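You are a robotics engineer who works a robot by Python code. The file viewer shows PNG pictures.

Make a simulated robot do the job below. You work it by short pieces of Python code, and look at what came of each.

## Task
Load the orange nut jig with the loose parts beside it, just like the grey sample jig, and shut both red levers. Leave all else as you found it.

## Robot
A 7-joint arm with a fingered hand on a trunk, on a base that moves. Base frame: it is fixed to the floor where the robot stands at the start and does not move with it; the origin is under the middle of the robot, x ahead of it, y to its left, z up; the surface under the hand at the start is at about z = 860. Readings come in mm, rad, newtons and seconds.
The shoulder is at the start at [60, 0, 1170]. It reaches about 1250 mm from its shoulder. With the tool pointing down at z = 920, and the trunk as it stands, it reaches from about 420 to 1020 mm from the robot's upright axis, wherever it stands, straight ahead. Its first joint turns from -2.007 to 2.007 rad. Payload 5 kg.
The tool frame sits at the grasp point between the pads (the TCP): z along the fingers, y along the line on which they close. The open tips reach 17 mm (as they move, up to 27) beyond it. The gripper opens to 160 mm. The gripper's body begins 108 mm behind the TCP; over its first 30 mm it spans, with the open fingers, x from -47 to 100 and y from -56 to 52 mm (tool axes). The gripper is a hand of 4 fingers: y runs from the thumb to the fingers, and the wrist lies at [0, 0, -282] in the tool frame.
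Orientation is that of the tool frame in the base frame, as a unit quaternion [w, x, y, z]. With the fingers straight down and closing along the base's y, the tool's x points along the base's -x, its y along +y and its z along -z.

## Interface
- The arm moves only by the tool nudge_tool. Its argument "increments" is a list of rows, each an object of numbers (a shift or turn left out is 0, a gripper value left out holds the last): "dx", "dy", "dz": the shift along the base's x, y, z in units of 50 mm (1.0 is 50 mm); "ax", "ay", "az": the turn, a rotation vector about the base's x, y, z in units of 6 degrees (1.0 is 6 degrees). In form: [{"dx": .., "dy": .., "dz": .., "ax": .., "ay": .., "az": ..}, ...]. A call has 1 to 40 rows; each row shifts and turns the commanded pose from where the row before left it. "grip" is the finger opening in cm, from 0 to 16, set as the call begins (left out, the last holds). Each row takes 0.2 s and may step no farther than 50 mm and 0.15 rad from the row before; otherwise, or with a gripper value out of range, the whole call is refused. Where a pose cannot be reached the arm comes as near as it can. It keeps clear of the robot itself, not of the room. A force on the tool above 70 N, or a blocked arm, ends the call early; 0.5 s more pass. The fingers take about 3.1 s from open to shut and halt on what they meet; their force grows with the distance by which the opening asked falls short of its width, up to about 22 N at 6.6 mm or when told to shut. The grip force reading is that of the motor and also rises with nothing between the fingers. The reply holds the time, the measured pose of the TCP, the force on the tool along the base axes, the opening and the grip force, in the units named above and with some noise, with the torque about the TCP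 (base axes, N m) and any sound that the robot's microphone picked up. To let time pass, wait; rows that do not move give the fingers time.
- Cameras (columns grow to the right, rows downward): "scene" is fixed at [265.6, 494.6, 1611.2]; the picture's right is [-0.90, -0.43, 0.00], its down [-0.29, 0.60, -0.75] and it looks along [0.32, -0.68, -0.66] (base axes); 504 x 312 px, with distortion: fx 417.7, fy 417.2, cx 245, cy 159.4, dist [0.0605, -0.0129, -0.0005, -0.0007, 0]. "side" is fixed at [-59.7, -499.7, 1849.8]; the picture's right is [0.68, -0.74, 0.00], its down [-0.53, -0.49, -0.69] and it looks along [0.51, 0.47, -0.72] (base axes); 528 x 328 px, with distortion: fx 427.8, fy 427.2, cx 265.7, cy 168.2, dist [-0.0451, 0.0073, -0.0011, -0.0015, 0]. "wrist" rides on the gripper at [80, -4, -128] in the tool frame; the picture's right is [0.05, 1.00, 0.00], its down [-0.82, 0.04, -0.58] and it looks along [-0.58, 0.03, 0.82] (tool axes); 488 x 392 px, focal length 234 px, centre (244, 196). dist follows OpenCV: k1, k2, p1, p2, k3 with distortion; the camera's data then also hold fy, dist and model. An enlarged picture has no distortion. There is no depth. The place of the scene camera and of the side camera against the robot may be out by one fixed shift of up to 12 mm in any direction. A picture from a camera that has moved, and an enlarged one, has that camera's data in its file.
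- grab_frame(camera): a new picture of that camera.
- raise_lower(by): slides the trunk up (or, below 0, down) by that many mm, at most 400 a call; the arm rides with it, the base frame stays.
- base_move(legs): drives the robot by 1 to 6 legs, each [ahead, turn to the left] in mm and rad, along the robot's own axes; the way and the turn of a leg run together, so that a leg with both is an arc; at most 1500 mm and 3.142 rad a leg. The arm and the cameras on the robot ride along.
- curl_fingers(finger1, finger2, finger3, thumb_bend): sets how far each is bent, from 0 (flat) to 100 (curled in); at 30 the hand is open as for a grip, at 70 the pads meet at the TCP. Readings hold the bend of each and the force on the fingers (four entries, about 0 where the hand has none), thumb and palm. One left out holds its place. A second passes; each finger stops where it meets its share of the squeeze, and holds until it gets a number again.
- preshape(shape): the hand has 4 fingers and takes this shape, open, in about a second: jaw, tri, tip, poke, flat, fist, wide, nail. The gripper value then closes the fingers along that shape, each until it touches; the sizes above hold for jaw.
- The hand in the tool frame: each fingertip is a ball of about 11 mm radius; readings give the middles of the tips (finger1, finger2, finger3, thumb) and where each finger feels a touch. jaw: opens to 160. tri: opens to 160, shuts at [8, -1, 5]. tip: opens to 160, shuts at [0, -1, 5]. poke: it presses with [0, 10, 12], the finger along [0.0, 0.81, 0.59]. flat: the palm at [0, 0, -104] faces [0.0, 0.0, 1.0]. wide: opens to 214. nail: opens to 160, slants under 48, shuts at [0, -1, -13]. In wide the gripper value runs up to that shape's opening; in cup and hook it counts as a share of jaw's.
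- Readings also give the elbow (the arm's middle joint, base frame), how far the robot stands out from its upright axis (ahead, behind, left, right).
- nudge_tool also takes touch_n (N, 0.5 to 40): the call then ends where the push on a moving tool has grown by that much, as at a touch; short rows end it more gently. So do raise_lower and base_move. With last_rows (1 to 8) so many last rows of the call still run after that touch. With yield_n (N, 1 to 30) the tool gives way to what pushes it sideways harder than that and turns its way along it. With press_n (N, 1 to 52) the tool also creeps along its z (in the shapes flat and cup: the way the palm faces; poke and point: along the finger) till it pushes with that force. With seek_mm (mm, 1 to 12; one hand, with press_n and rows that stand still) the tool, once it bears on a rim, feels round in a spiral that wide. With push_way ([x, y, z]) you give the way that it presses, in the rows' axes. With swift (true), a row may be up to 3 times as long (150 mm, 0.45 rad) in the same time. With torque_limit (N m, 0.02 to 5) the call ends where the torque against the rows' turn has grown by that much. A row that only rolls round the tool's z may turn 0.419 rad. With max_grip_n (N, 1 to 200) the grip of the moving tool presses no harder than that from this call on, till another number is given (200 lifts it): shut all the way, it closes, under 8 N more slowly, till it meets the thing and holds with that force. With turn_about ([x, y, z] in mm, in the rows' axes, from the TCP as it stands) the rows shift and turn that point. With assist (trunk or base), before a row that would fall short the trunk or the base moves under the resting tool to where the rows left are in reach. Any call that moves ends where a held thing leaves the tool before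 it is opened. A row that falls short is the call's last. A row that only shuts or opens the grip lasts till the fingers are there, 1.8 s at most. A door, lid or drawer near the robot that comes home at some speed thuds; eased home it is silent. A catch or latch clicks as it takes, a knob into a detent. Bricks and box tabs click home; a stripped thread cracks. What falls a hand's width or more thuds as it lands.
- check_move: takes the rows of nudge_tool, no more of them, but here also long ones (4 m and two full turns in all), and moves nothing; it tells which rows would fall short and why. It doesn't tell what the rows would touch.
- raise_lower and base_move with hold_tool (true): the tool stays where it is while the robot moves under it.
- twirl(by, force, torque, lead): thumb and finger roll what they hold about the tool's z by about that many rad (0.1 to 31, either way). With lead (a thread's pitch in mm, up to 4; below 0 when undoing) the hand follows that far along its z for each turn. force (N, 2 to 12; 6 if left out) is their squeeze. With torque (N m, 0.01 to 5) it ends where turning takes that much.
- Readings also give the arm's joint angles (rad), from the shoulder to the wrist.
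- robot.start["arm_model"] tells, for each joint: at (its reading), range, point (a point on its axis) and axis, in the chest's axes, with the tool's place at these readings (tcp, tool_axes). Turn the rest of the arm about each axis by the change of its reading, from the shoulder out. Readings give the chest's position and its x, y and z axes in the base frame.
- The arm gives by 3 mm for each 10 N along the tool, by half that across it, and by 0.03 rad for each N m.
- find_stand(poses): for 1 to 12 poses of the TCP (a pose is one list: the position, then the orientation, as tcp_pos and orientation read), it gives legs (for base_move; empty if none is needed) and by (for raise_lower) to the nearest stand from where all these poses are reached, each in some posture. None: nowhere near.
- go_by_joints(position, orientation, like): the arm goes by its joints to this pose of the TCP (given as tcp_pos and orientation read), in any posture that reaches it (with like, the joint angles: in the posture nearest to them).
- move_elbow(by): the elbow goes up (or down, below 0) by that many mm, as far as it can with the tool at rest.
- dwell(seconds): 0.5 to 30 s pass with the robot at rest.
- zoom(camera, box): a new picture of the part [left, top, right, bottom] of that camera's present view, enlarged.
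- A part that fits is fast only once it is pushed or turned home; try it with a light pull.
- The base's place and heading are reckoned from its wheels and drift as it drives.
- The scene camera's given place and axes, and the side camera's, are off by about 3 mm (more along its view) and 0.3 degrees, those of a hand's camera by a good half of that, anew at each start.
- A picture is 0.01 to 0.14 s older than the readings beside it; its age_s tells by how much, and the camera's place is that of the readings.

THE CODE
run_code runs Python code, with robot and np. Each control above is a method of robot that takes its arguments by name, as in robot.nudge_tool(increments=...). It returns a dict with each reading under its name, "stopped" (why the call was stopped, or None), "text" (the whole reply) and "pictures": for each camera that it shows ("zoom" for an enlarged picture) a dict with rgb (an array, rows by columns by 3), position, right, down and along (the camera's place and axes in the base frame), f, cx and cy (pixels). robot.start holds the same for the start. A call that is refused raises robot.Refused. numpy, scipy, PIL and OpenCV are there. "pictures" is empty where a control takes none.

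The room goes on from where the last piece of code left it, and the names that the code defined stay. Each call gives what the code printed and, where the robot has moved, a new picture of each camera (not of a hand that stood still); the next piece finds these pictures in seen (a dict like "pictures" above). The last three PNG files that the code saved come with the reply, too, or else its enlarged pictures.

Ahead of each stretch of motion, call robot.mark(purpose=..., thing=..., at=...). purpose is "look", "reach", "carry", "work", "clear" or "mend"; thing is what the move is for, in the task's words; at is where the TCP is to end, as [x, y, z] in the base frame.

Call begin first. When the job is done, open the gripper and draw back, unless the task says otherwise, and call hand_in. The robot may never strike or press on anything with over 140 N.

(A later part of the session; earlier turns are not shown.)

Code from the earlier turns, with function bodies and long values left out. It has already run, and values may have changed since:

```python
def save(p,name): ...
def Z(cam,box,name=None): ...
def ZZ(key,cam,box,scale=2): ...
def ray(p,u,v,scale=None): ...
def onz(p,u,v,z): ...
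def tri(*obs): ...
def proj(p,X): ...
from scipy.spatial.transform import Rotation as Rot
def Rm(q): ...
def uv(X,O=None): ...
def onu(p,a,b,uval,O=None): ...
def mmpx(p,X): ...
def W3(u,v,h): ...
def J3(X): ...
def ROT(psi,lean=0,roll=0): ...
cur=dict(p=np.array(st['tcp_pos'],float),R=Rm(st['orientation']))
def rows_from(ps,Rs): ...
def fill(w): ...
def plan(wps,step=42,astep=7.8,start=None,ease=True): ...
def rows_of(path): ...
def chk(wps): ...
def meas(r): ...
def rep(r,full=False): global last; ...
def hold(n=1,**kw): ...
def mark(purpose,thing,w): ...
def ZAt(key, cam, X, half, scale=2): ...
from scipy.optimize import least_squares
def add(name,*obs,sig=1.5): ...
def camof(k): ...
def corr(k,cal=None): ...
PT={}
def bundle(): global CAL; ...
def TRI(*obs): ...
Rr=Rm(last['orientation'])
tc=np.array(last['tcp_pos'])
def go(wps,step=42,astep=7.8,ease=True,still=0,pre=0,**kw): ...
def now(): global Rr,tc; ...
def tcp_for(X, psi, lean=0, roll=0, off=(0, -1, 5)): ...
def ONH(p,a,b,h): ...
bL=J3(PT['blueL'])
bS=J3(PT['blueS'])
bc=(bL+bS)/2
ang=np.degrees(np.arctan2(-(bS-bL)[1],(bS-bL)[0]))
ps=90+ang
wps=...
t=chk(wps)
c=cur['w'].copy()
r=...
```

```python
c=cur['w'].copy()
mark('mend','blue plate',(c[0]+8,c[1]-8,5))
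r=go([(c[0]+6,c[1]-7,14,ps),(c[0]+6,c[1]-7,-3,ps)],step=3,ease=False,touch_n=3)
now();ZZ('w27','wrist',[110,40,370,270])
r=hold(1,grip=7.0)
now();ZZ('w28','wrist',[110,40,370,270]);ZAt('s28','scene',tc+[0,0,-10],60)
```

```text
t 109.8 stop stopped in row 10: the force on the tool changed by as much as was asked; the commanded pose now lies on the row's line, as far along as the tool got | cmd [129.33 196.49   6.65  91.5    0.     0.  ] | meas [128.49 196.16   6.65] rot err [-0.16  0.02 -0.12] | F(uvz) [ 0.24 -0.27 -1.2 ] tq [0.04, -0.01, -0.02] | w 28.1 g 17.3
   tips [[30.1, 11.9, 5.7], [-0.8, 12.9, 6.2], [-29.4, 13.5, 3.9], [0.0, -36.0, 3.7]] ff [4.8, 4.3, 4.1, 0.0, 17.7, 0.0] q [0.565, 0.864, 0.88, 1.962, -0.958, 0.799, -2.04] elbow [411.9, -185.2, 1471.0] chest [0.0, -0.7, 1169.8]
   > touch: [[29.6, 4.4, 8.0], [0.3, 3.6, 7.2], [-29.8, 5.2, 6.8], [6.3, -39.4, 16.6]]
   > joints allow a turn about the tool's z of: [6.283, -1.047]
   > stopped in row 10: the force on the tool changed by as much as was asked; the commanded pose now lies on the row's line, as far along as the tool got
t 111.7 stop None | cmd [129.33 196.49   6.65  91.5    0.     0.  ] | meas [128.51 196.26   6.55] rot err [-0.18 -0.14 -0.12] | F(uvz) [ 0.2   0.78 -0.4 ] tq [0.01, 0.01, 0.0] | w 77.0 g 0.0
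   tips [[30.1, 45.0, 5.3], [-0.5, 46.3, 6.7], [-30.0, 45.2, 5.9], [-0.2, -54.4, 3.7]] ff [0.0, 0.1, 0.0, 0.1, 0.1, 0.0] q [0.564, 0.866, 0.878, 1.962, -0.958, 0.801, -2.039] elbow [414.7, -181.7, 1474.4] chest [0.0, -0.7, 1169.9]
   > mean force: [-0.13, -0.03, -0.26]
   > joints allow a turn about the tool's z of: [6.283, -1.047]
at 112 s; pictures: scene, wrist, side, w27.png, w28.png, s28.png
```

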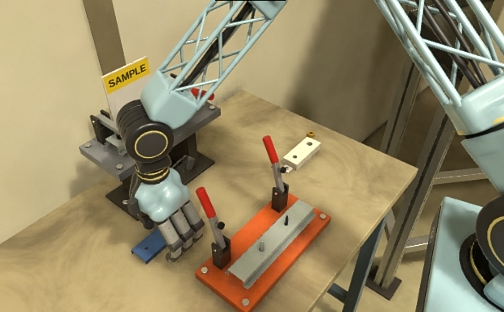

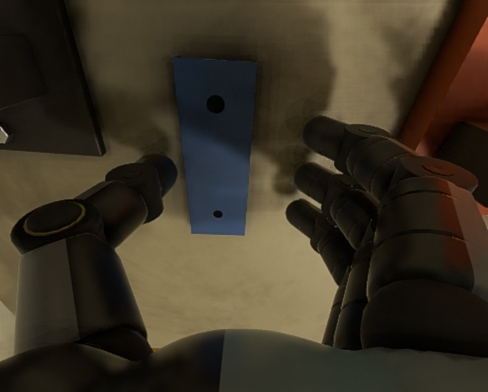

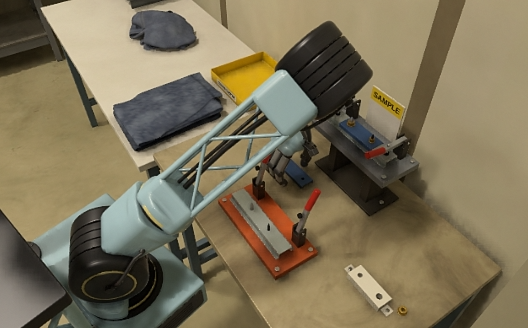

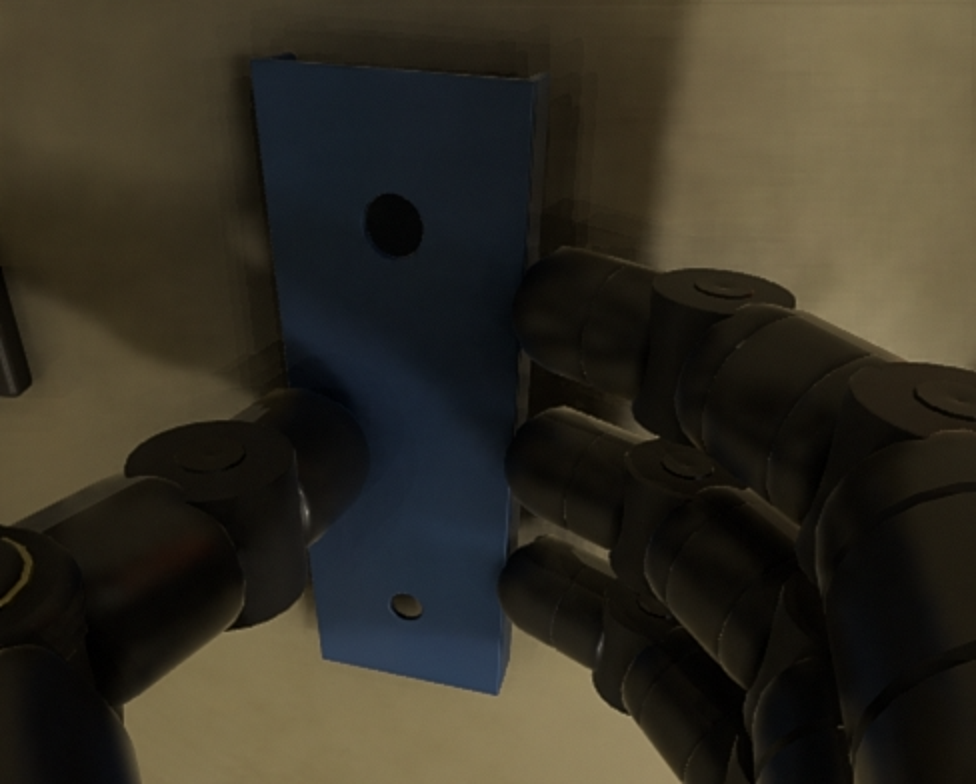

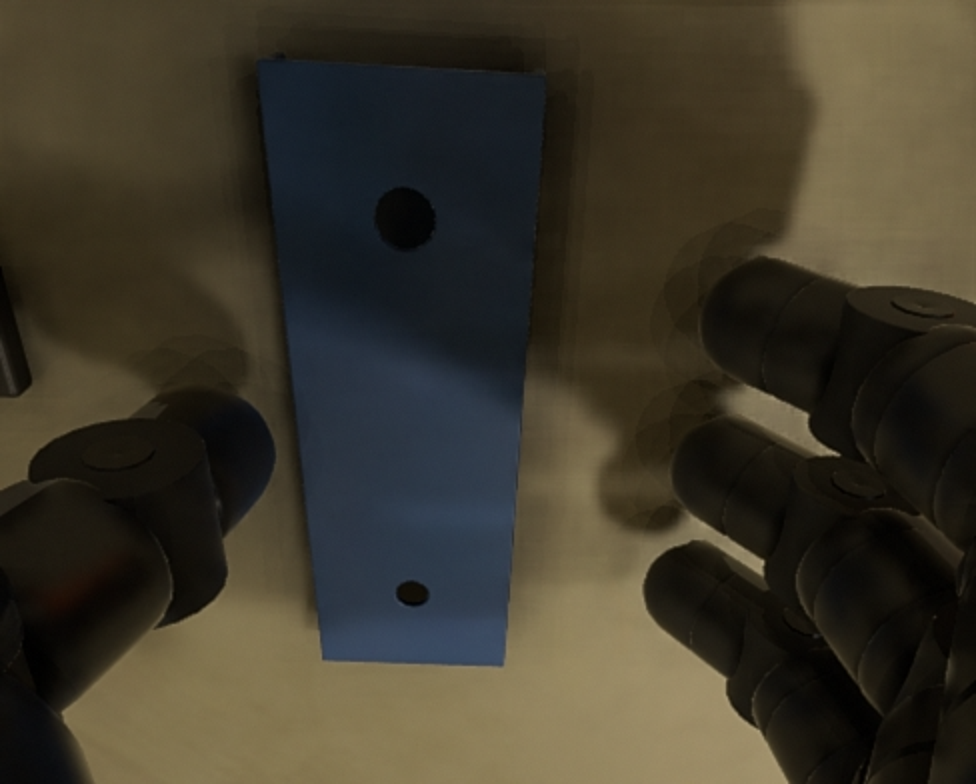

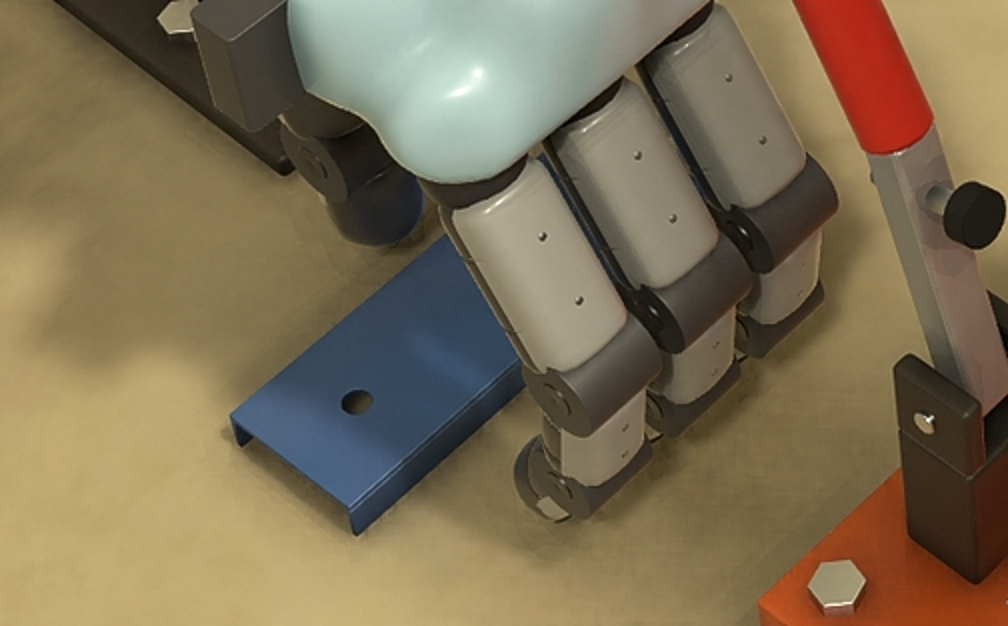

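```python
for pic,a,b in [('w24',(441,230),(437,620)),('w25',(431.5,234),(436,622.5)),('w28',(405.5,218),(412.5,593.5))]:
    for h in (-8,-9,-10,-11):
        A=ONH(pic,*a,h);B=ONH(pic,*b,h);print(pic,h,A,B,np.linalg.norm(A-B))
print('scene',ONH('s28',357,402,-9),TRI(('w28',412.5,593.5),('s28',357,402)))
print('corners',ONH('s28',351,506,-9.3),ONH('s28',230,414,-9.3))
X=W3(*ONH('s28',351,506,-9.3))
for hh in (11,12,13,14): print(hh,proj(corr('s28'),X-[0,0,hh]))
ZZ('s28b','scene',[128,238,160,268])
```

```text
w24 -8 [ 67.22 219.73  -8.  ] [149.72 217.94  -8.  ] 82.51750448038666
w24 -9 [ 67.49 219.79  -9.  ] [150.61 217.98  -9.  ] 83.1459868578774
w24 -10 [ 67.75 219.84 -10.  ] [151.5  218.02 -10.  ] 83.77446923536819
w24 -11 [ 68.01 219.89 -11.  ] [152.39 218.06 -11.  ] 84.40295161285898
w25 -8 [ 68.31 222.3   -8.  ] [151.06 219.19  -8.  ] 82.8074117686197
w25 -9 [ 68.58 222.37  -9.  ] [151.96 219.23  -9.  ] 83.43761874073206
w25 -10 [ 68.85 222.43 -10.  ] [152.86 219.27 -10.  ] 84.06782571284448
w25 -11 [ 69.12 222.5  -11.  ] [153.76 219.32 -11.  ] 84.69803268495687
w28 -8 [ 85.95 213.61  -8.  ] [168.94 211.31  -8.  ] 83.02896427688785
w28 -9 [ 86.2  213.71  -9.  ] [169.78 211.39  -9.  ] 83.61410129275724
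w28 -10 [ 86.45 213.8  -10.  ] [170.62 211.47 -10.  ] 84.19923830862659
w28 -11 [ 86.7 213.9 -11. ] [171.46 211.55 -11.  ] 84.78437532449595
scene [171.67 211.27  -9.  ] (array([171.1 , 211.78, -10.27]), [0.34, 0.34])
corners [193.14 188.28  -9.3 ] [194.68 233.49  -9.3 ]
11 [358.17 531.54]
12 [358.8  533.86]
13 [359.42 536.17]
14 [360.04 538.47]
at 112 s; pictures: s28b.png
```

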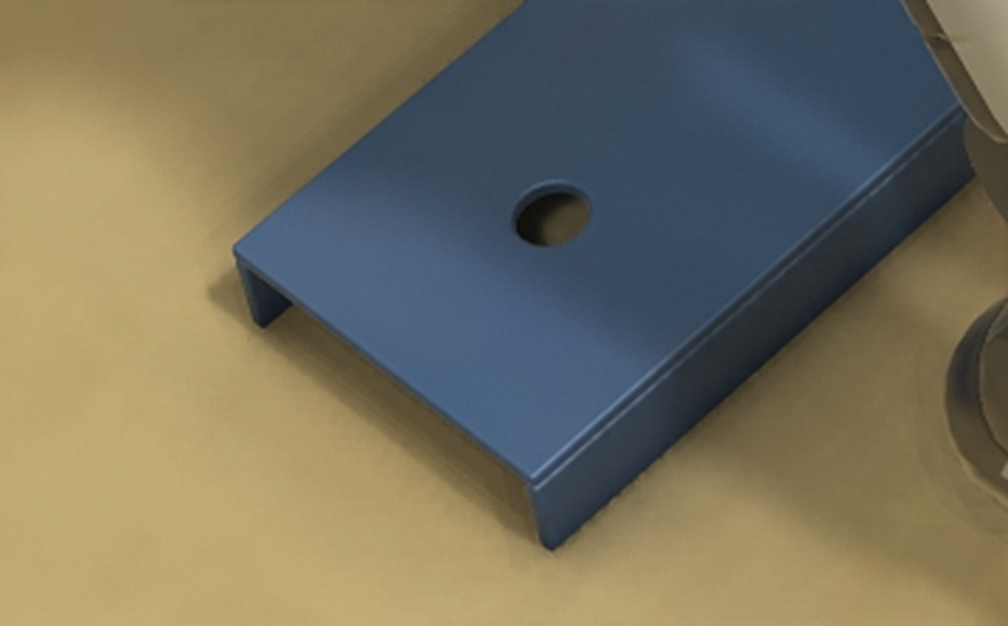

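```python
mark('mend','blue plate',(132,206,-5))
r=go([(132,206,4,91.6,0,-2.5),(132,206,-1,91.6,0,-2.5)],step=6,grip=6.8)
if not r['stopped']:
    r=hold(10,press_n=8)
now();ZZ('w29','wrist',[110,40,370,270])
```

```text
t 113.3 stop None | cmd [132.  206.   -1.   91.6   0.   -2.5] | meas [130.55 205.13  -1.85] rot err [-0.05  0.05 -0.15] | F(uvz) [ 0.05 -0.63  0.7 ] tq [0.03, -0.08, 0.0] | w 67.9 g 0.0
   tips [[30.1, 44.2, 5.9], [-0.5, 44.2, 5.5], [-29.8, 44.1, 6.2], [0.7, -47.0, 4.4]] ff [0.0, 0.0, 0.0, 0.0, 1.0, 0.0] q [0.56, 0.913, 0.881, 1.901, -0.922, 0.852, -2.094] elbow [426.0, -189.6, 1452.8] chest [0.0, -0.7, 1169.9]
   > touch: [-, -, -, [1.6, -53.5, 17.6]]
   > joints allow a turn about the tool's z of: [6.283, -1.047]
t 115.4 stop None | cmd [131.02 206.56  -2.75  91.6    0.    -2.5 ] | meas [131.02 206.56  -2.75] rot err [-0.78  0.07 -0.31] | F(uvz) [-1.39 -1.81  8.2 ] tq [-0.12, -0.39, -0.04] | w 67.3 g 0.1
   tips [[30.1, 44.2, 5.9], [-0.5, 44.2, 5.5], [-29.8, 44.1, 6.2], [0.6, -45.1, 4.1]] ff [0.0, 0.1, 0.0, 0.1, 8.7, 0.0] q [0.555, 0.908, 0.874, 1.908, -0.935, 0.836, -2.08] elbow [426.5, -188.7, 1458.6] chest [-0.5, -0.8, 1169.9]
   > mean force: [-0.64, -0.75, 7.04]
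   > touch: [-, -, -, [0.1, -52.0, 18.5]]
   > joints allow a turn about the tool's z of: [6.283, -1.047]
at 115 s; pictures: scene, wrist, side, w29.png
```

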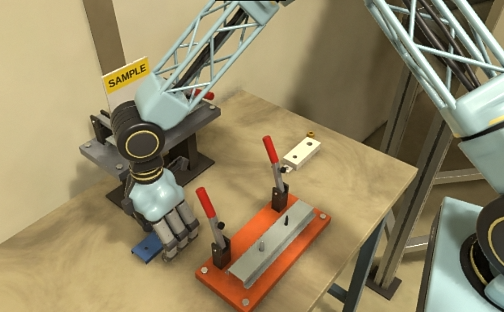

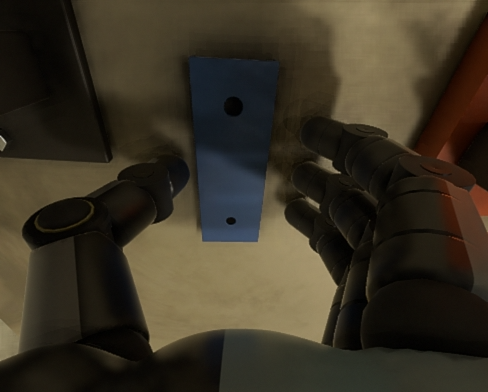

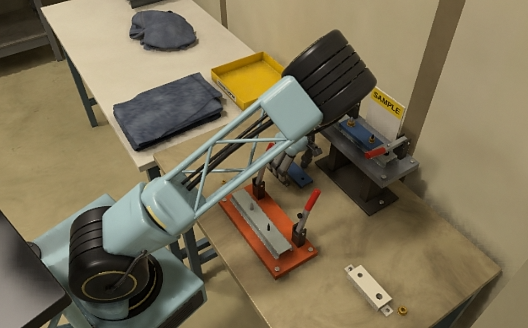

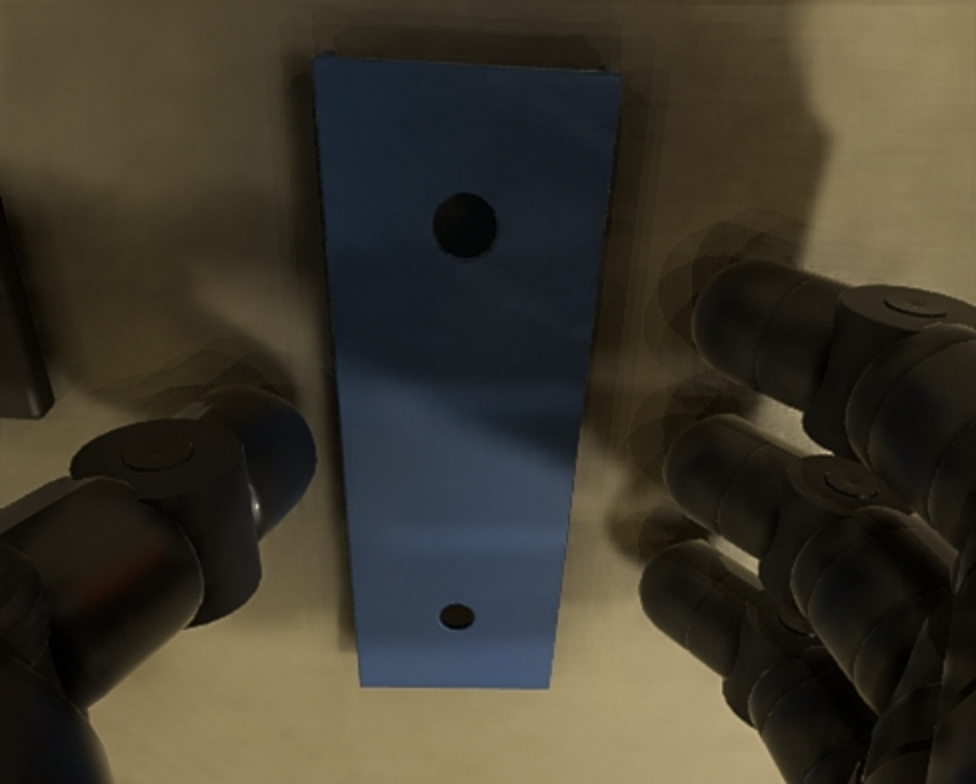

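```python
print(last['bend'])
A=ONH('w29',465.5,226,-10);B=ONH('w29',457,616.5,-10);print(A,B,np.linalg.norm(A-B))
bc=(A+B)/2;ps=90+np.degrees(np.arctan2(-(B-A)[1],(B-A)[0]));print(bc,ps)
cur['w'][2]=-2.75-2.1   # the aim lies under the measured height by the press
mark('mend','blue plate',(bc[0],bc[1]-24,-5))
r=go([(131,205,0,ps,0,-2),(bc[0]+1,bc[1]-23.5,0,ps,0,-1)],step=5,grip=10.0,max_grip_n=10)
print(last['bend'])
now();ZZ('w30','wrist',[70,40,370,280])
```

```text
[53.0, 53.0, 53.0, 53.0]
[ 87.85 215.46 -10.  ] [172.06 213.04 -10.  ] 84.24617374499137
[129.95 214.25 -10.  ] 91.64235066486886
t 116.9 stop None | cmd [130.95 190.75   0.    91.64   0.    -1.  ] | meas [132.4  189.6   -1.65] rot err [-0.04 -0.1   0.22] | F(uvz) [-0.17  0.15 -1.1 ] tq [-0.01, 0.04, -0.02] | w 97.2 g 0.0
   tips [[29.6, 59.6, 5.7], [-0.5, 60.2, 6.2], [-30.0, 59.3, 5.2], [-0.7, -62.8, 4.4]] ff [0.1, 0.1, 0.1, 0.0, 0.0, 0.0] q [0.555, 0.88, 0.873, 1.958, -0.948, 0.806, -2.051] elbow [417.5, -187.2, 1467.8] chest [0.0, -0.7, 1169.9]
   > joints allow a turn about the tool's z of: [6.283, -1.047]
[45.0, 45.0, 45.0, 46.0]
at 117 s; pictures: scene, wrist, side, w30.png
```

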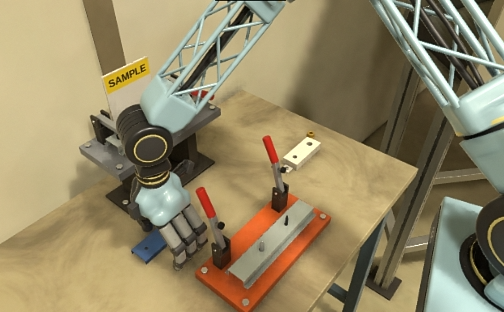

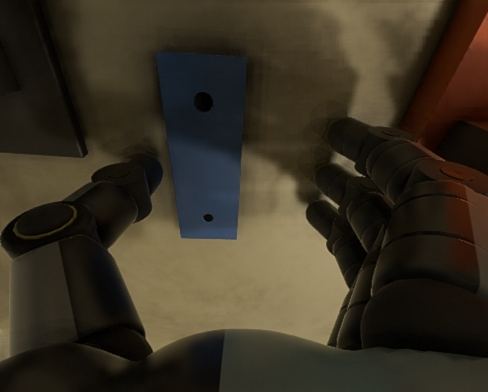

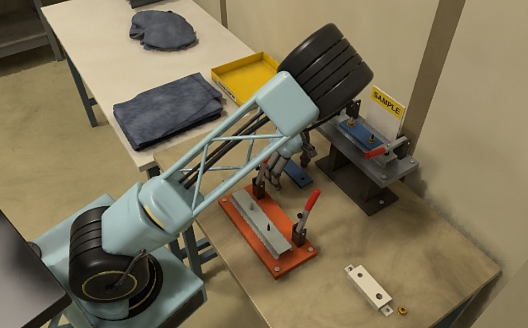

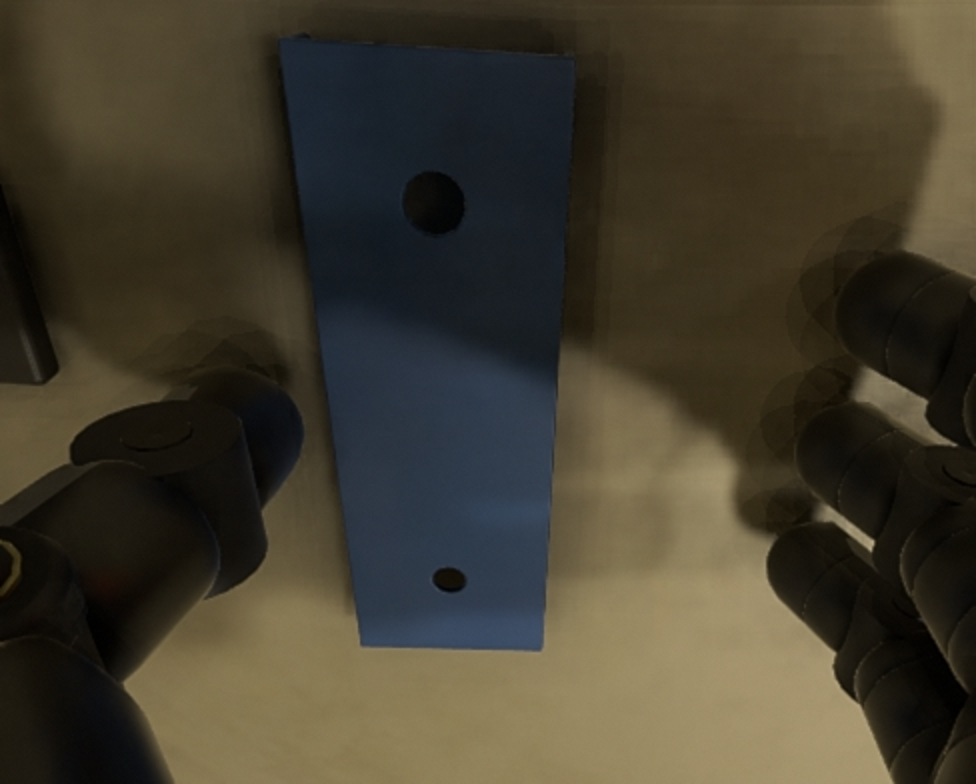

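```python
r=robot.curl_fingers(finger1=69,finger2=69,finger3=69,thumb_bend=47);rep(r);print(r['bend'])
r=hold(12,press_n=7);print(r['bend'])
now();ZZ('w31','wrist',[70,40,370,280])
ZAt('s31','scene',tc+[15,0,-10],45)
```

```text
t 118.2 stop None | cmd [130.95 190.75   0.    91.64   0.    -1.  ] | meas [132.45 189.8   -1.55] rot err [ 0.12 -0.13  0.22] | F(uvz) [ 0.41 -0.   -0.5 ] tq [-0.01, -0.02, -0.01] | w 95.3 g 0.0
   tips [[29.9, 46.9, 7.7], [-0.6, 46.0, 8.6], [-29.1, 47.7, 8.0], [-0.5, -59.2, 4.1]] ff [0.1, 0.1, 0.0, 0.1, 0.0, 0.1] q [0.555, 0.88, 0.873, 1.958, -0.946, 0.808, -2.053] elbow [417.5, -187.2, 1467.8] chest [0.0, -0.7, 1169.9]
   > mean force: [0.06, 0.01, 0.12]
[52.0, 52.0, 51.0, 48.0]
t 121.1 stop None | cmd [131.98 188.37  -3.35  91.64   0.    -1.  ] | meas [131.98 188.37  -3.35] rot err [ 0.54 -0.1   0.38] | F(uvz) [ 0.24 -0.68  5.6 ] tq [0.03, 0.26, 0.01] | w 86.2 g 3.3
   tips [[29.5, 37.0, 8.7], [-0.4, 38.4, 9.8], [-29.9, 36.6, 7.4], [-0.5, -59.2, 4.1]] ff [1.3, 3.4, 1.2, 0.0, 0.3, 0.1] q [0.555, 0.883, 0.873, 1.955, -0.941, 0.812, -2.058] elbow [419.6, -185.0, 1466.7] chest [-0.3, -0.8, 1169.9]
   > mean force: [-1.78, 0.05, 6.31]
   > touch: [[29.1, 38.2, 20.8], [-1.5, 38.3, 21.2], [-31.0, 37.1, 21.1], [-0.2, -47.5, 5.7]]
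   > joints allow a turn about the tool's z of: [6.283, -1.047]
[56.0, 56.0, 57.0, 48.0]
at 121 s; pictures: scene, wrist, side, w31.png, s31.png
```

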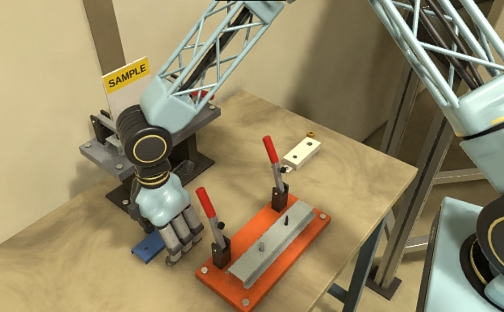

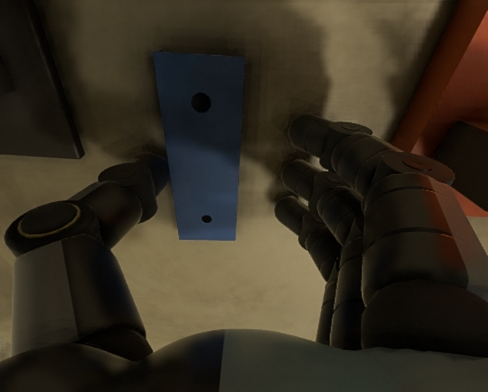

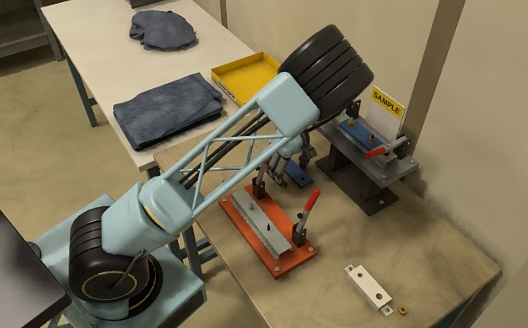

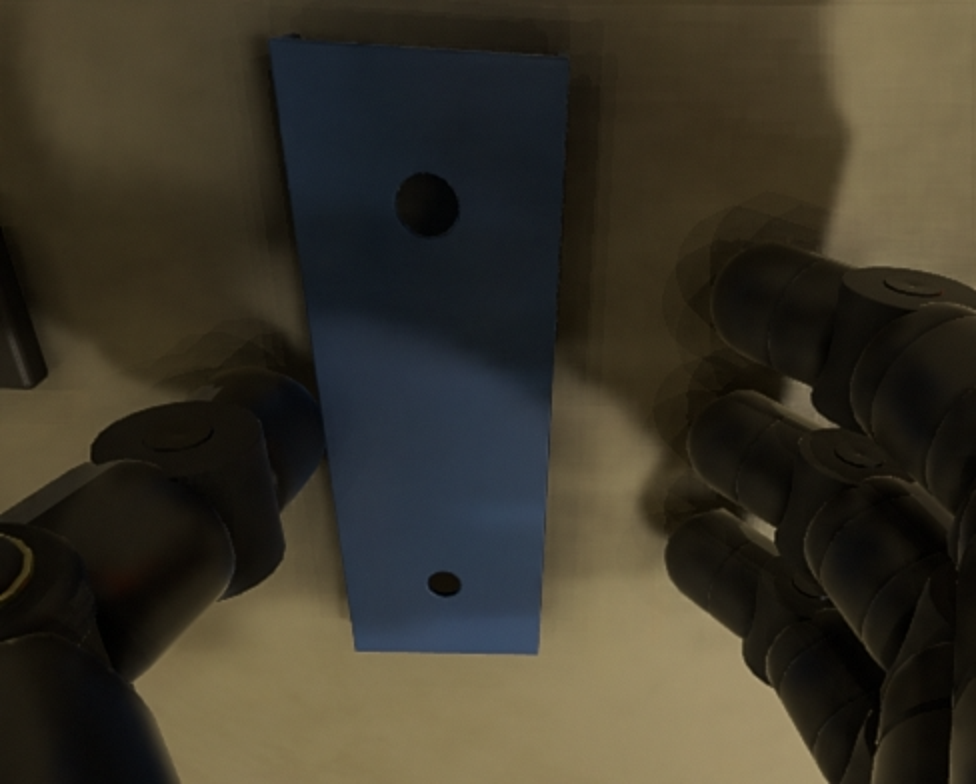

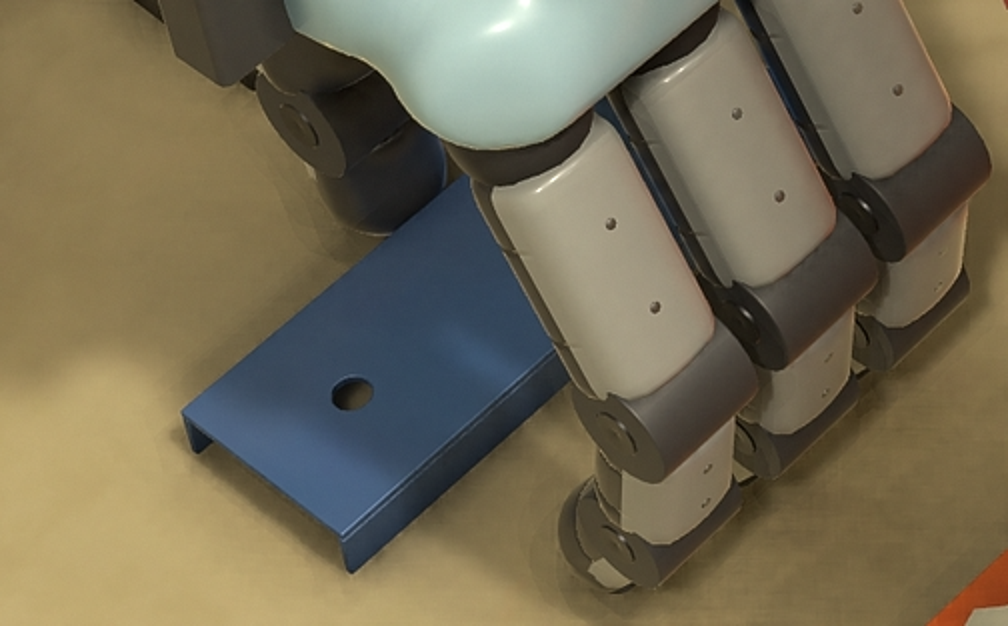

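```python
cur['w'][:3]=[131.3,189.8,-5.2]
r=go([(131.3,191,2,ps,0,-1)],step=4,ease=False);print(r['bend'])
r=robot.curl_fingers(finger1=68.5,finger2=68.5,finger3=68.5);rep(r);print(r['bend'])
for i in range(3):
    if r['fingertips'][1][1]<16: break
    r=hold(4);print(r['bend'])
now();ZZ('w31','wrist',[70,40,370,280])
```

```text
t 121.9 stop stopped in row 2: the held thing left the tool; the commanded pose is now the measured one | cmd [131.3  190.07  -3.57  91.64   0.    -1.  ] | meas [132.28 188.71  -3.35] rot err [ 0.79 -0.05  0.38] | F(uvz) [0.47 1.43 0.1 ] tq [-0.02, 0.04, 0.01] | w 84.2 g 0.1
   tips [[30.4, 35.1, 9.2], [0.0, 35.5, 8.5], [-30.1, 35.0, 8.7], [-0.5, -59.2, 4.1]] ff [0.0, 0.3, 0.0, 0.0, 0.0, 0.0] q [0.555, 0.885, 0.874, 1.951, -0.935, 0.817, -2.063] elbow [421.2, -185.6, 1465.7] chest [0.2, -0.8, 1169.9]
   > touch: [-, [-2.1, 35.3, 20.6], -, -]
   > joints allow a turn about the tool's z of: [6.283, -1.047]
   > stopped in row 2: the held thing left the tool; the commanded pose is now the measured one
[57.0, 57.0, 57.0, 48.0]
t 123.2 stop None | cmd [131.3  190.07  -3.57  91.64   0.    -1.  ] | meas [132.35 188.58  -3.55] rot err [ 0.79 -0.05  0.38] | F(uvz) [-0.29  0.49  0.4 ] tq [0.02, 0.02, 0.0] | w 69.1 g 0.0
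   tips [[30.3, 20.7, 7.0], [0.5, 29.0, 6.7], [-29.9, 21.2, 7.2], [-0.5, -59.2, 4.1]] ff [0.0, 0.0, 0.0, 0.0, 0.2, 0.1] q [0.555, 0.885, 0.874, 1.951, -0.937, 0.815, -2.061] elbow [421.2, -185.6, 1465.7] chest [0.0, -0.7, 1169.9]
   > mean force: [0.12, -0.07, 0.35]
[65.0, 61.0, 65.0, 48.0]
t 124.2 stop None | cmd [131.3  190.07  -3.57  91.64   0.    -1.  ] | meas [132.35 188.58  -3.55] rot err [ 0.79 -0.05  0.38] | F(uvz) [0.44 0.1  0.6 ] tq [-0.01, 0.01, 0.01] | w 64.6 g 0.1
   tips [[29.9, 14.5, 5.6], [0.5, 29.0, 6.7], [-30.3, 14.8, 6.2], [-0.5, -59.2, 4.1]] ff [0.0, 0.0, 0.0, 0.0, 0.1, 0.1] q [0.555, 0.885, 0.874, 1.951, -0.937, 0.815, -2.061] elbow [421.2, -185.6, 1465.7] chest [0.0, -0.7, 1169.9]
   > mean force: [0.03, 0.28, 0.4]
   > joints allow a turn about the tool's z of: [6.283, -1.047]
[68.0, 61.0, 68.0, 48.0]
t 125.1 stop None | cmd [131.3  190.07  -3.57  91.64   0.    -1.  ] | meas [132.35 188.58  -3.55] rot err [ 0.79 -0.05  0.38] | F(uvz) [-0.02 -0.1   0.9 ] tq [0.01, 0.01, 0.0] | w 64.6 g 0.0
   tips [[29.9, 14.5, 5.6], [0.5, 29.0, 6.7], [-30.3, 14.8, 6.2], [-0.5, -59.2, 4.1]] ff [0.1, 0.1, 0.0, 0.1, 0.0, 0.0] q [0.555, 0.885, 0.874, 1.951, -0.937, 0.815, -2.061] elbow [421.2, -185.6, 1465.7] chest [0.0, -0.7, 1169.9]
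   > mean force: [0.21, -0.04, -0.06]
   > joints allow a turn about the tool's z of: [6.283, -1.047]
[68.0, 61.0, 68.0, 48.0]
t 126.0 stop None | cmd [131.3  190.07  -3.57  91.64   0.    -1.  ] | meas [132.35 188.58  -3.55] rot err [ 0.79 -0.05  0.38] | F(uvz) [ 0.9   0.29 -0.4 ] tq [0.03, 0.01, -0.01] | w 64.6 g 0.1
   tips [[29.9, 14.5, 5.6], [0.5, 29.0, 6.7], [-30.3, 14.8, 6.2], [-0.5, -59.2, 4.1]] ff [0.1, 0.0, 0.0, 0.0, 0.2, 0.1] q [0.555, 0.885, 0.874, 1.951, -0.937, 0.815, -2.061] elbow [421.2, -185.6, 1465.7] chest [0.0, -0.7, 1169.9]
   > mean force: [0.19, 0.18, -0.15]
   > joints allow a turn about the tool's z of: [6.283, -1.047]
[68.0, 61.0, 68.0, 48.0]
at 126 s; pictures: scene, wrist, side, w31.png
```

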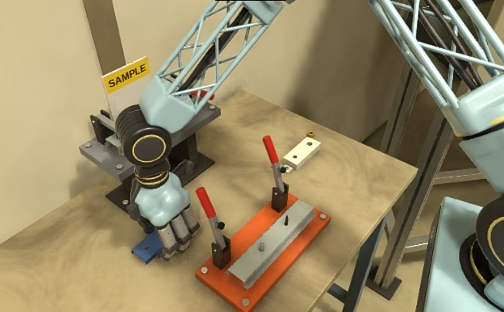

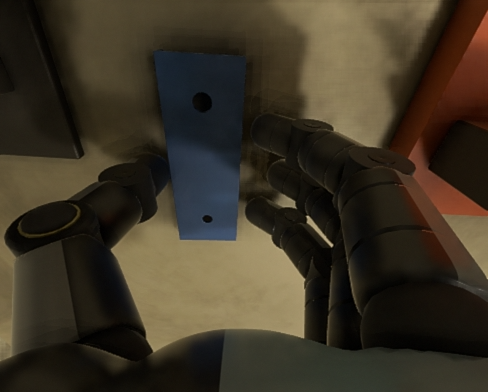

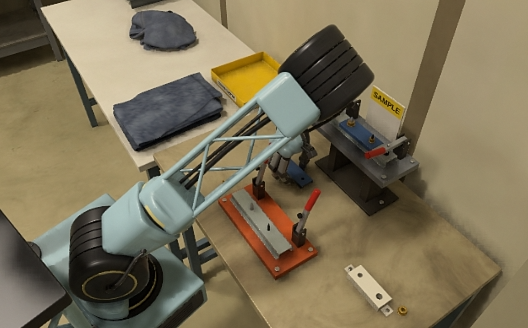

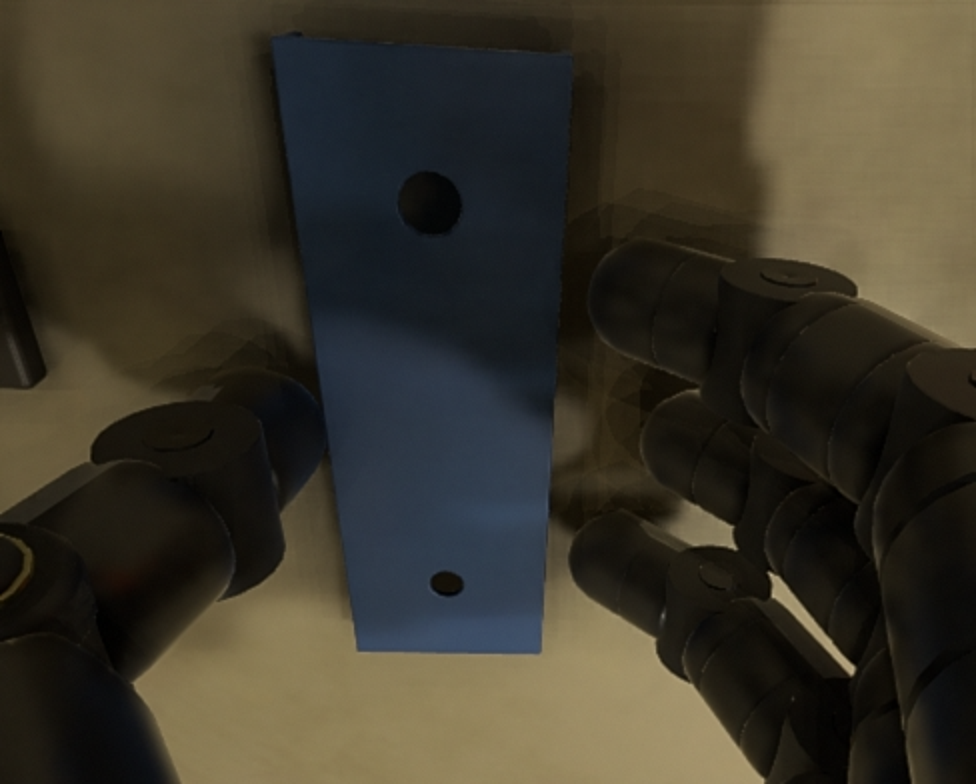

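```python
def sync():
    # commanded pose = measured pose
    R=Rm(last['orientation'])
    f=lambda a: Rot.from_matrix(R@ROT(*a).T).as_rotvec()
    a=least_squares(f,cur['w'][3:]).x
    cur['w']=np.r_[J3(last['tcp_pos']),a];print('sync',cur['w'])
sync()
r=robot.curl_fingers(finger2=68.5);rep(r);print(r['bend'])
c=cur['w'].copy()
r=go([(c[0],c[1]+0.6,c[2]-1,ps,0,-1.0)],ease=False,still=9,press_n=7)
now();ZZ('w32','wrist',[70,40,370,280])
```

```text
sync [132.35 188.58  -3.55  92.03  -0.03  -1.79]
t 127.1 stop None | cmd [132.35 188.58  -3.55  92.03  -0.03  -1.79] | meas [132.37 188.68  -3.55] rot err [-0.  0. -0.] | F(uvz) [ 0.36 -0.2   0.3 ] tq [0.0, 0.03, -0.02] | w 64.6 g 0.0
   tips [[29.9, 14.5, 5.6], [-0.7, 15.1, 7.4], [-30.3, 14.8, 6.2], [-0.5, -59.2, 4.1]] ff [0.0, 0.1, 0.1, 0.1, 0.2, 0.1] q [0.555, 0.885, 0.874, 1.951, -0.937, 0.815, -2.061] elbow [421.2, -185.6, 1465.7] chest [0.0, -0.7, 1169.9]
   > mean force: [0.22, -0.12, 0.15]
[68.0, 67.0, 68.0, 48.0]
t 129.6 stop None | cmd [131.21 188.98  -2.95  91.64   0.    -1.  ] | meas [131.21 188.98  -2.95] rot err [-0.45 -0.13 -0.26] | F(uvz) [-0.39 -1.96  8.9 ] tq [-0.03, -0.26, 0.02] | w 64.1 g 4.9
   tips [[29.9, 14.5, 5.6], [-0.7, 14.2, 7.4], [-30.0, 14.2, 4.8], [-0.5, -58.9, 5.0]] ff [0.0, 3.9, 0.1, 0.0, 5.4, 0.0] q [0.548, 0.874, 0.86, 1.965, -0.955, 0.791, -2.035] elbow [420.7, -179.6, 1470.5] chest [-0.5, -0.7, 1170.0]
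   > mean force: [-0.94, 0.58, 6.87]
   > touch: [-, [-0.7, 12.2, 19.1], -, [-1.0, -66.8, 18.8]]
   > joints allow a turn about the tool's z of: [6.283, -1.047]
at 130 s; pictures: scene, wrist, side, w32.png
```

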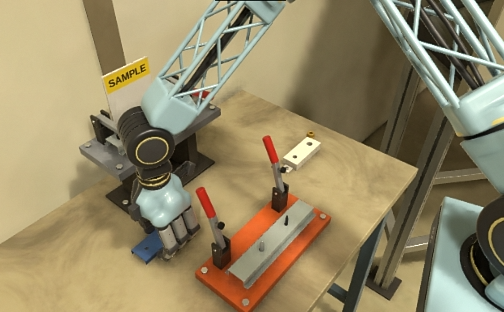

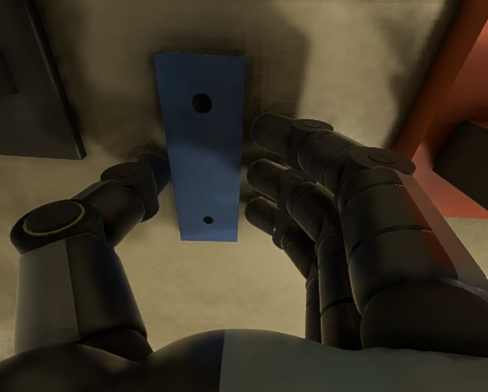

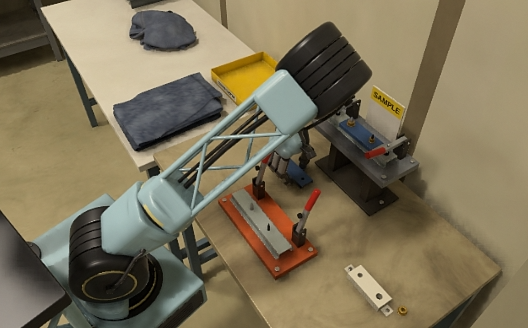

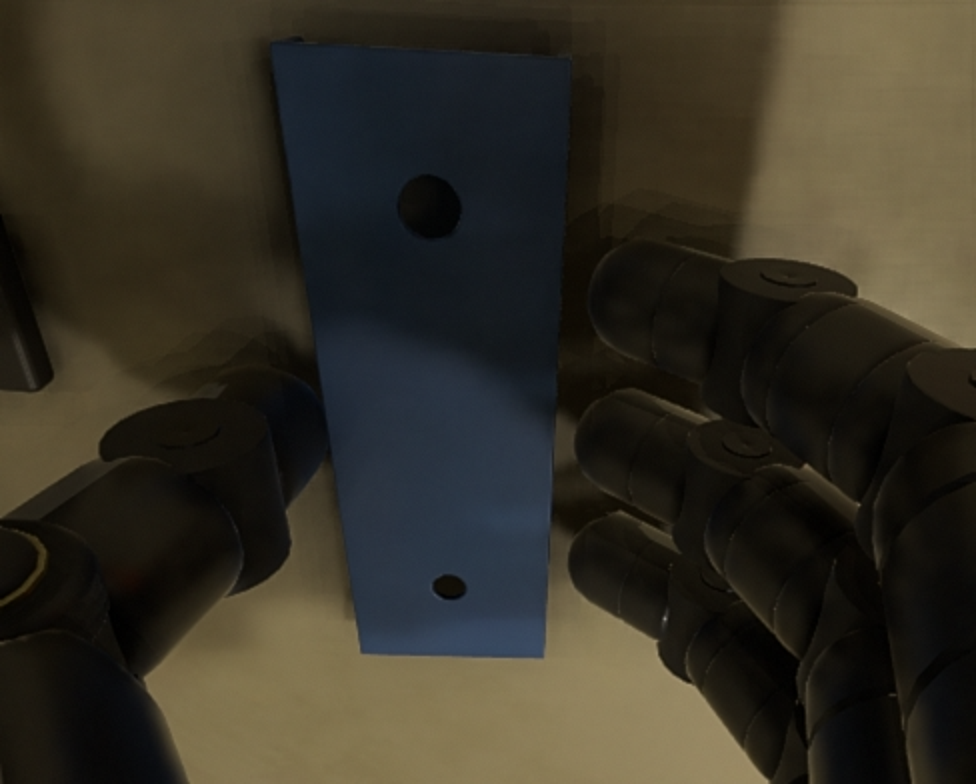

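```python
r=hold(4,press_n=3)
r=robot.curl_fingers(finger1=80,finger2=80,finger3=80);rep(r);print(r['bend'])
r=hold(6,press_n=3);print(r['bend'])
now();ZZ('w33','wrist',[70,40,370,280])
ZAt('s33','scene',tc+[15,0,-10],45)
```

```text
t 130.7 stop stopped in row 3: the held thing left the tool; the commanded pose is now the measured one | cmd [131.18 188.88  -3.45  91.64   0.    -1.  ] | meas [131.18 188.88  -3.45] rot err [ 0.28 -0.15 -0.19] | F(uvz) [-1.24  0.    0.6 ] tq [-0.02, -0.03, -0.01] | w 64.1 g 0.5
   tips [[30.3, 14.3, 6.5], [0.1, 16.6, 5.3], [-30.0, 14.2, 4.8], [-0.2, -59.0, 5.0]] ff [0.7, 0.2, 0.0, 0.0, 0.0, 0.1] q [0.55, 0.878, 0.864, 1.96, -0.949, 0.798, -2.04] elbow [423.6, -183.0, 1469.2] chest [0.0, -0.7, 1169.8]
   > mean force: [-1.24, 0.35, 6.04]
   > touch: [[28.9, 12.2, 18.2], -, -, -]
   > joints allow a turn about the tool's z of: [6.283, -1.047]
   > stopped in row 3: the held thing left the tool; the commanded pose is now the measured one
t 131.9 stop None | cmd [131.18 188.88  -3.45  91.64   0.    -1.  ] | meas [131.38 188.83  -2.65] rot err [-0.01  0.05 -0.1 ] | F(uvz) [-0.54 -0.9   2.1 ] tq [0.07, -0.03, 0.08] | w 60.0 g 5.9
   tips [[29.6, 7.4, 4.2], [-0.1, 1.9, -0.6], [-30.2, 1.4, -1.0], [-0.7, -60.0, 4.7]] ff [0.1, 3.2, 3.4, 0.1, 5.9, 0.0] q [0.55, 0.878, 0.864, 1.962, -0.949, 0.796, -2.042] elbow [423.6, -183.0, 1469.2] chest [-0.1, -0.8, 1169.9]
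   > mean force: [-0.44, -0.11, 0.97]
   > touch: [-, [0.0, -3.5, 5.9], [-30.3, -5.2, 5.5], [-0.2, -50.0, 4.6]]
[71.0, 74.0, 75.0, 47.0]
t 133.4 stop None | cmd [131.06 189.22  -2.95  91.64   0.    -1.  ] | meas [131.06 189.22  -2.95] rot err [ 0.05 -0.04  0.06] | F(uvz) [-1.02  0.05  4.2 ] tq [0.0, 0.04, 0.02] | w 59.5 g 6.7
   tips [[29.6, 7.4, 4.2], [-0.1, 1.9, -0.6], [-30.1, -0.5, -1.5], [-0.1, -59.7, 4.7]] ff [0.1, 4.6, 3.5, 0.0, 6.6, 0.0] q [0.552, 0.878, 0.867, 1.96, -0.948, 0.798, -2.046] elbow [420.9, -186.6, 1468.3] chest [-0.1, -0.8, 1169.9]
   > mean force: [-0.33, -0.6, 3.54]
   > touch: [-, [0.1, -4.2, 6.1], [-28.1, -5.2, 8.1], [0.0, -50.2, 5.2]]
   > joints allow a turn about the tool's z of: [6.283, -1.047]
[71.0, 74.0, 75.0, 48.0]
at 133 s; pictures: scene, wrist, side, w33.png, s33.png
```

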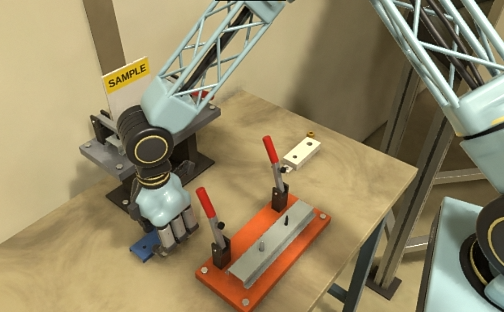

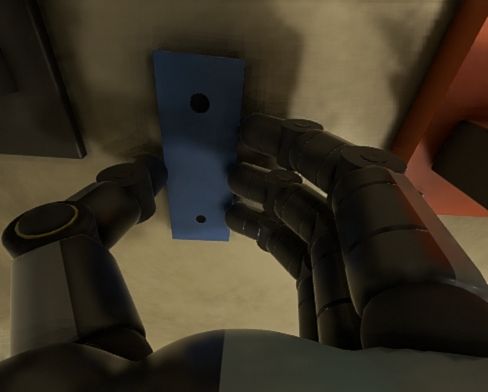

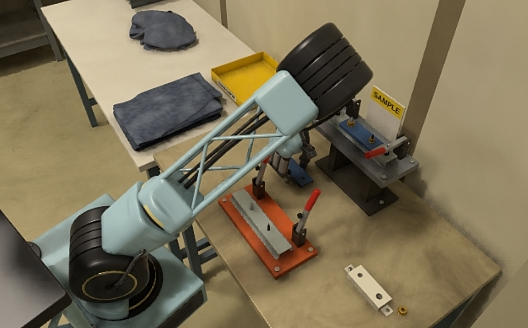

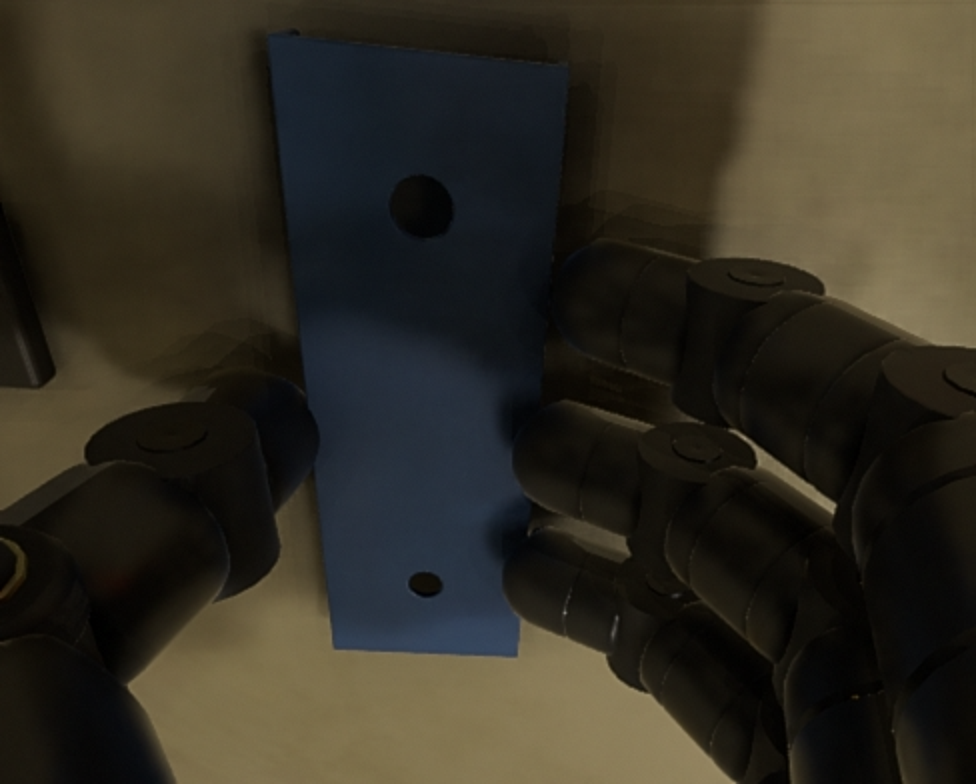

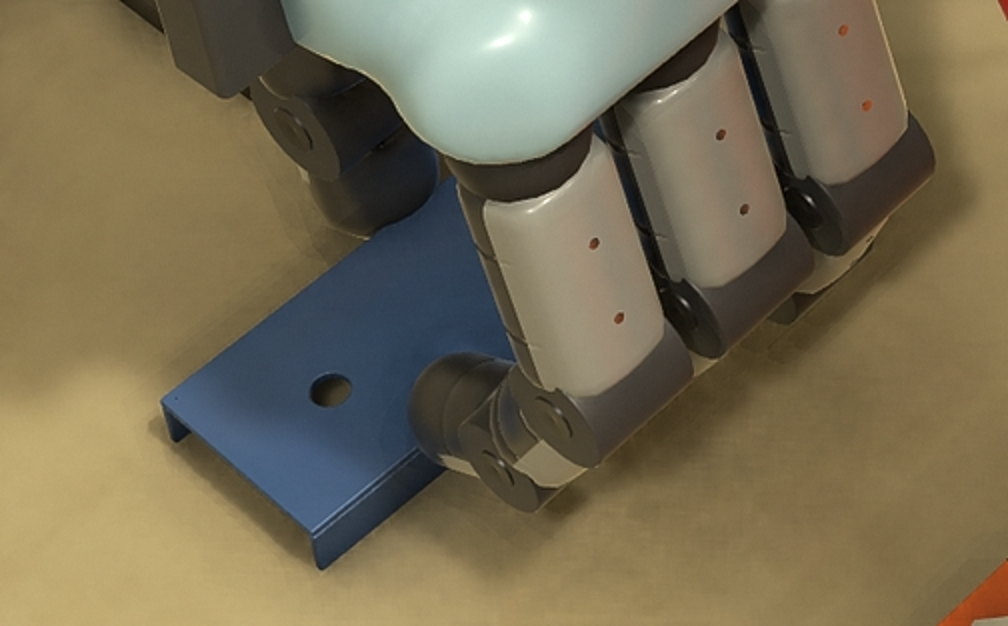

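```python
def onx(p,a,b,x):
    o,d=ray(corr(p),a,b);o=Rr.T@(o-tc);d=Rr.T@d
    return o+d*(x-o[0])/d[0]
print('f3 distal hub',onx('s33',501,468,-43),'f3 mid hub',onx('s33',556,417,-43))
print('f2 distal hub',onx('w33',695,448,13),'f1 distal hub',onx('w33',753,277,43),'thumb hub',onx('w33',171,437,14))
print('thumb hub (scene)',onx('s33',291,127,-14))
A=ONH('w33',422,206,-10);B=ONH('w33',425.5,584,-10);print(A,B,np.linalg.norm(A-B),ONH('s33',331,389,-10))
print(Rr.T@(W3(*A)-tc),Rr.T@(W3(*B)-tc))
ZAt('s33b','scene',tc+[-15,25,-5],20)
```

```text
f3 distal hub [-43.    26.23 -18.83] f3 mid hub [-43.    47.07 -50.86]
f2 distal hub [ 13.    23.76 -17.84] f1 distal hub [ 43.    27.11 -20.95] thumb hub [ 14.   -60.14 -22.84]
thumb hub (scene) [-14.   -62.69 -22.74]
[ 88.36 213.86 -10.  ] [172.46 215.62 -10.  ] 84.11810481485848 [171.52 217.84 -10.  ]
[ 43.41 -23.48   6.65] [-40.6  -27.75   6.52]
at 133 s; pictures: s33b.png
```

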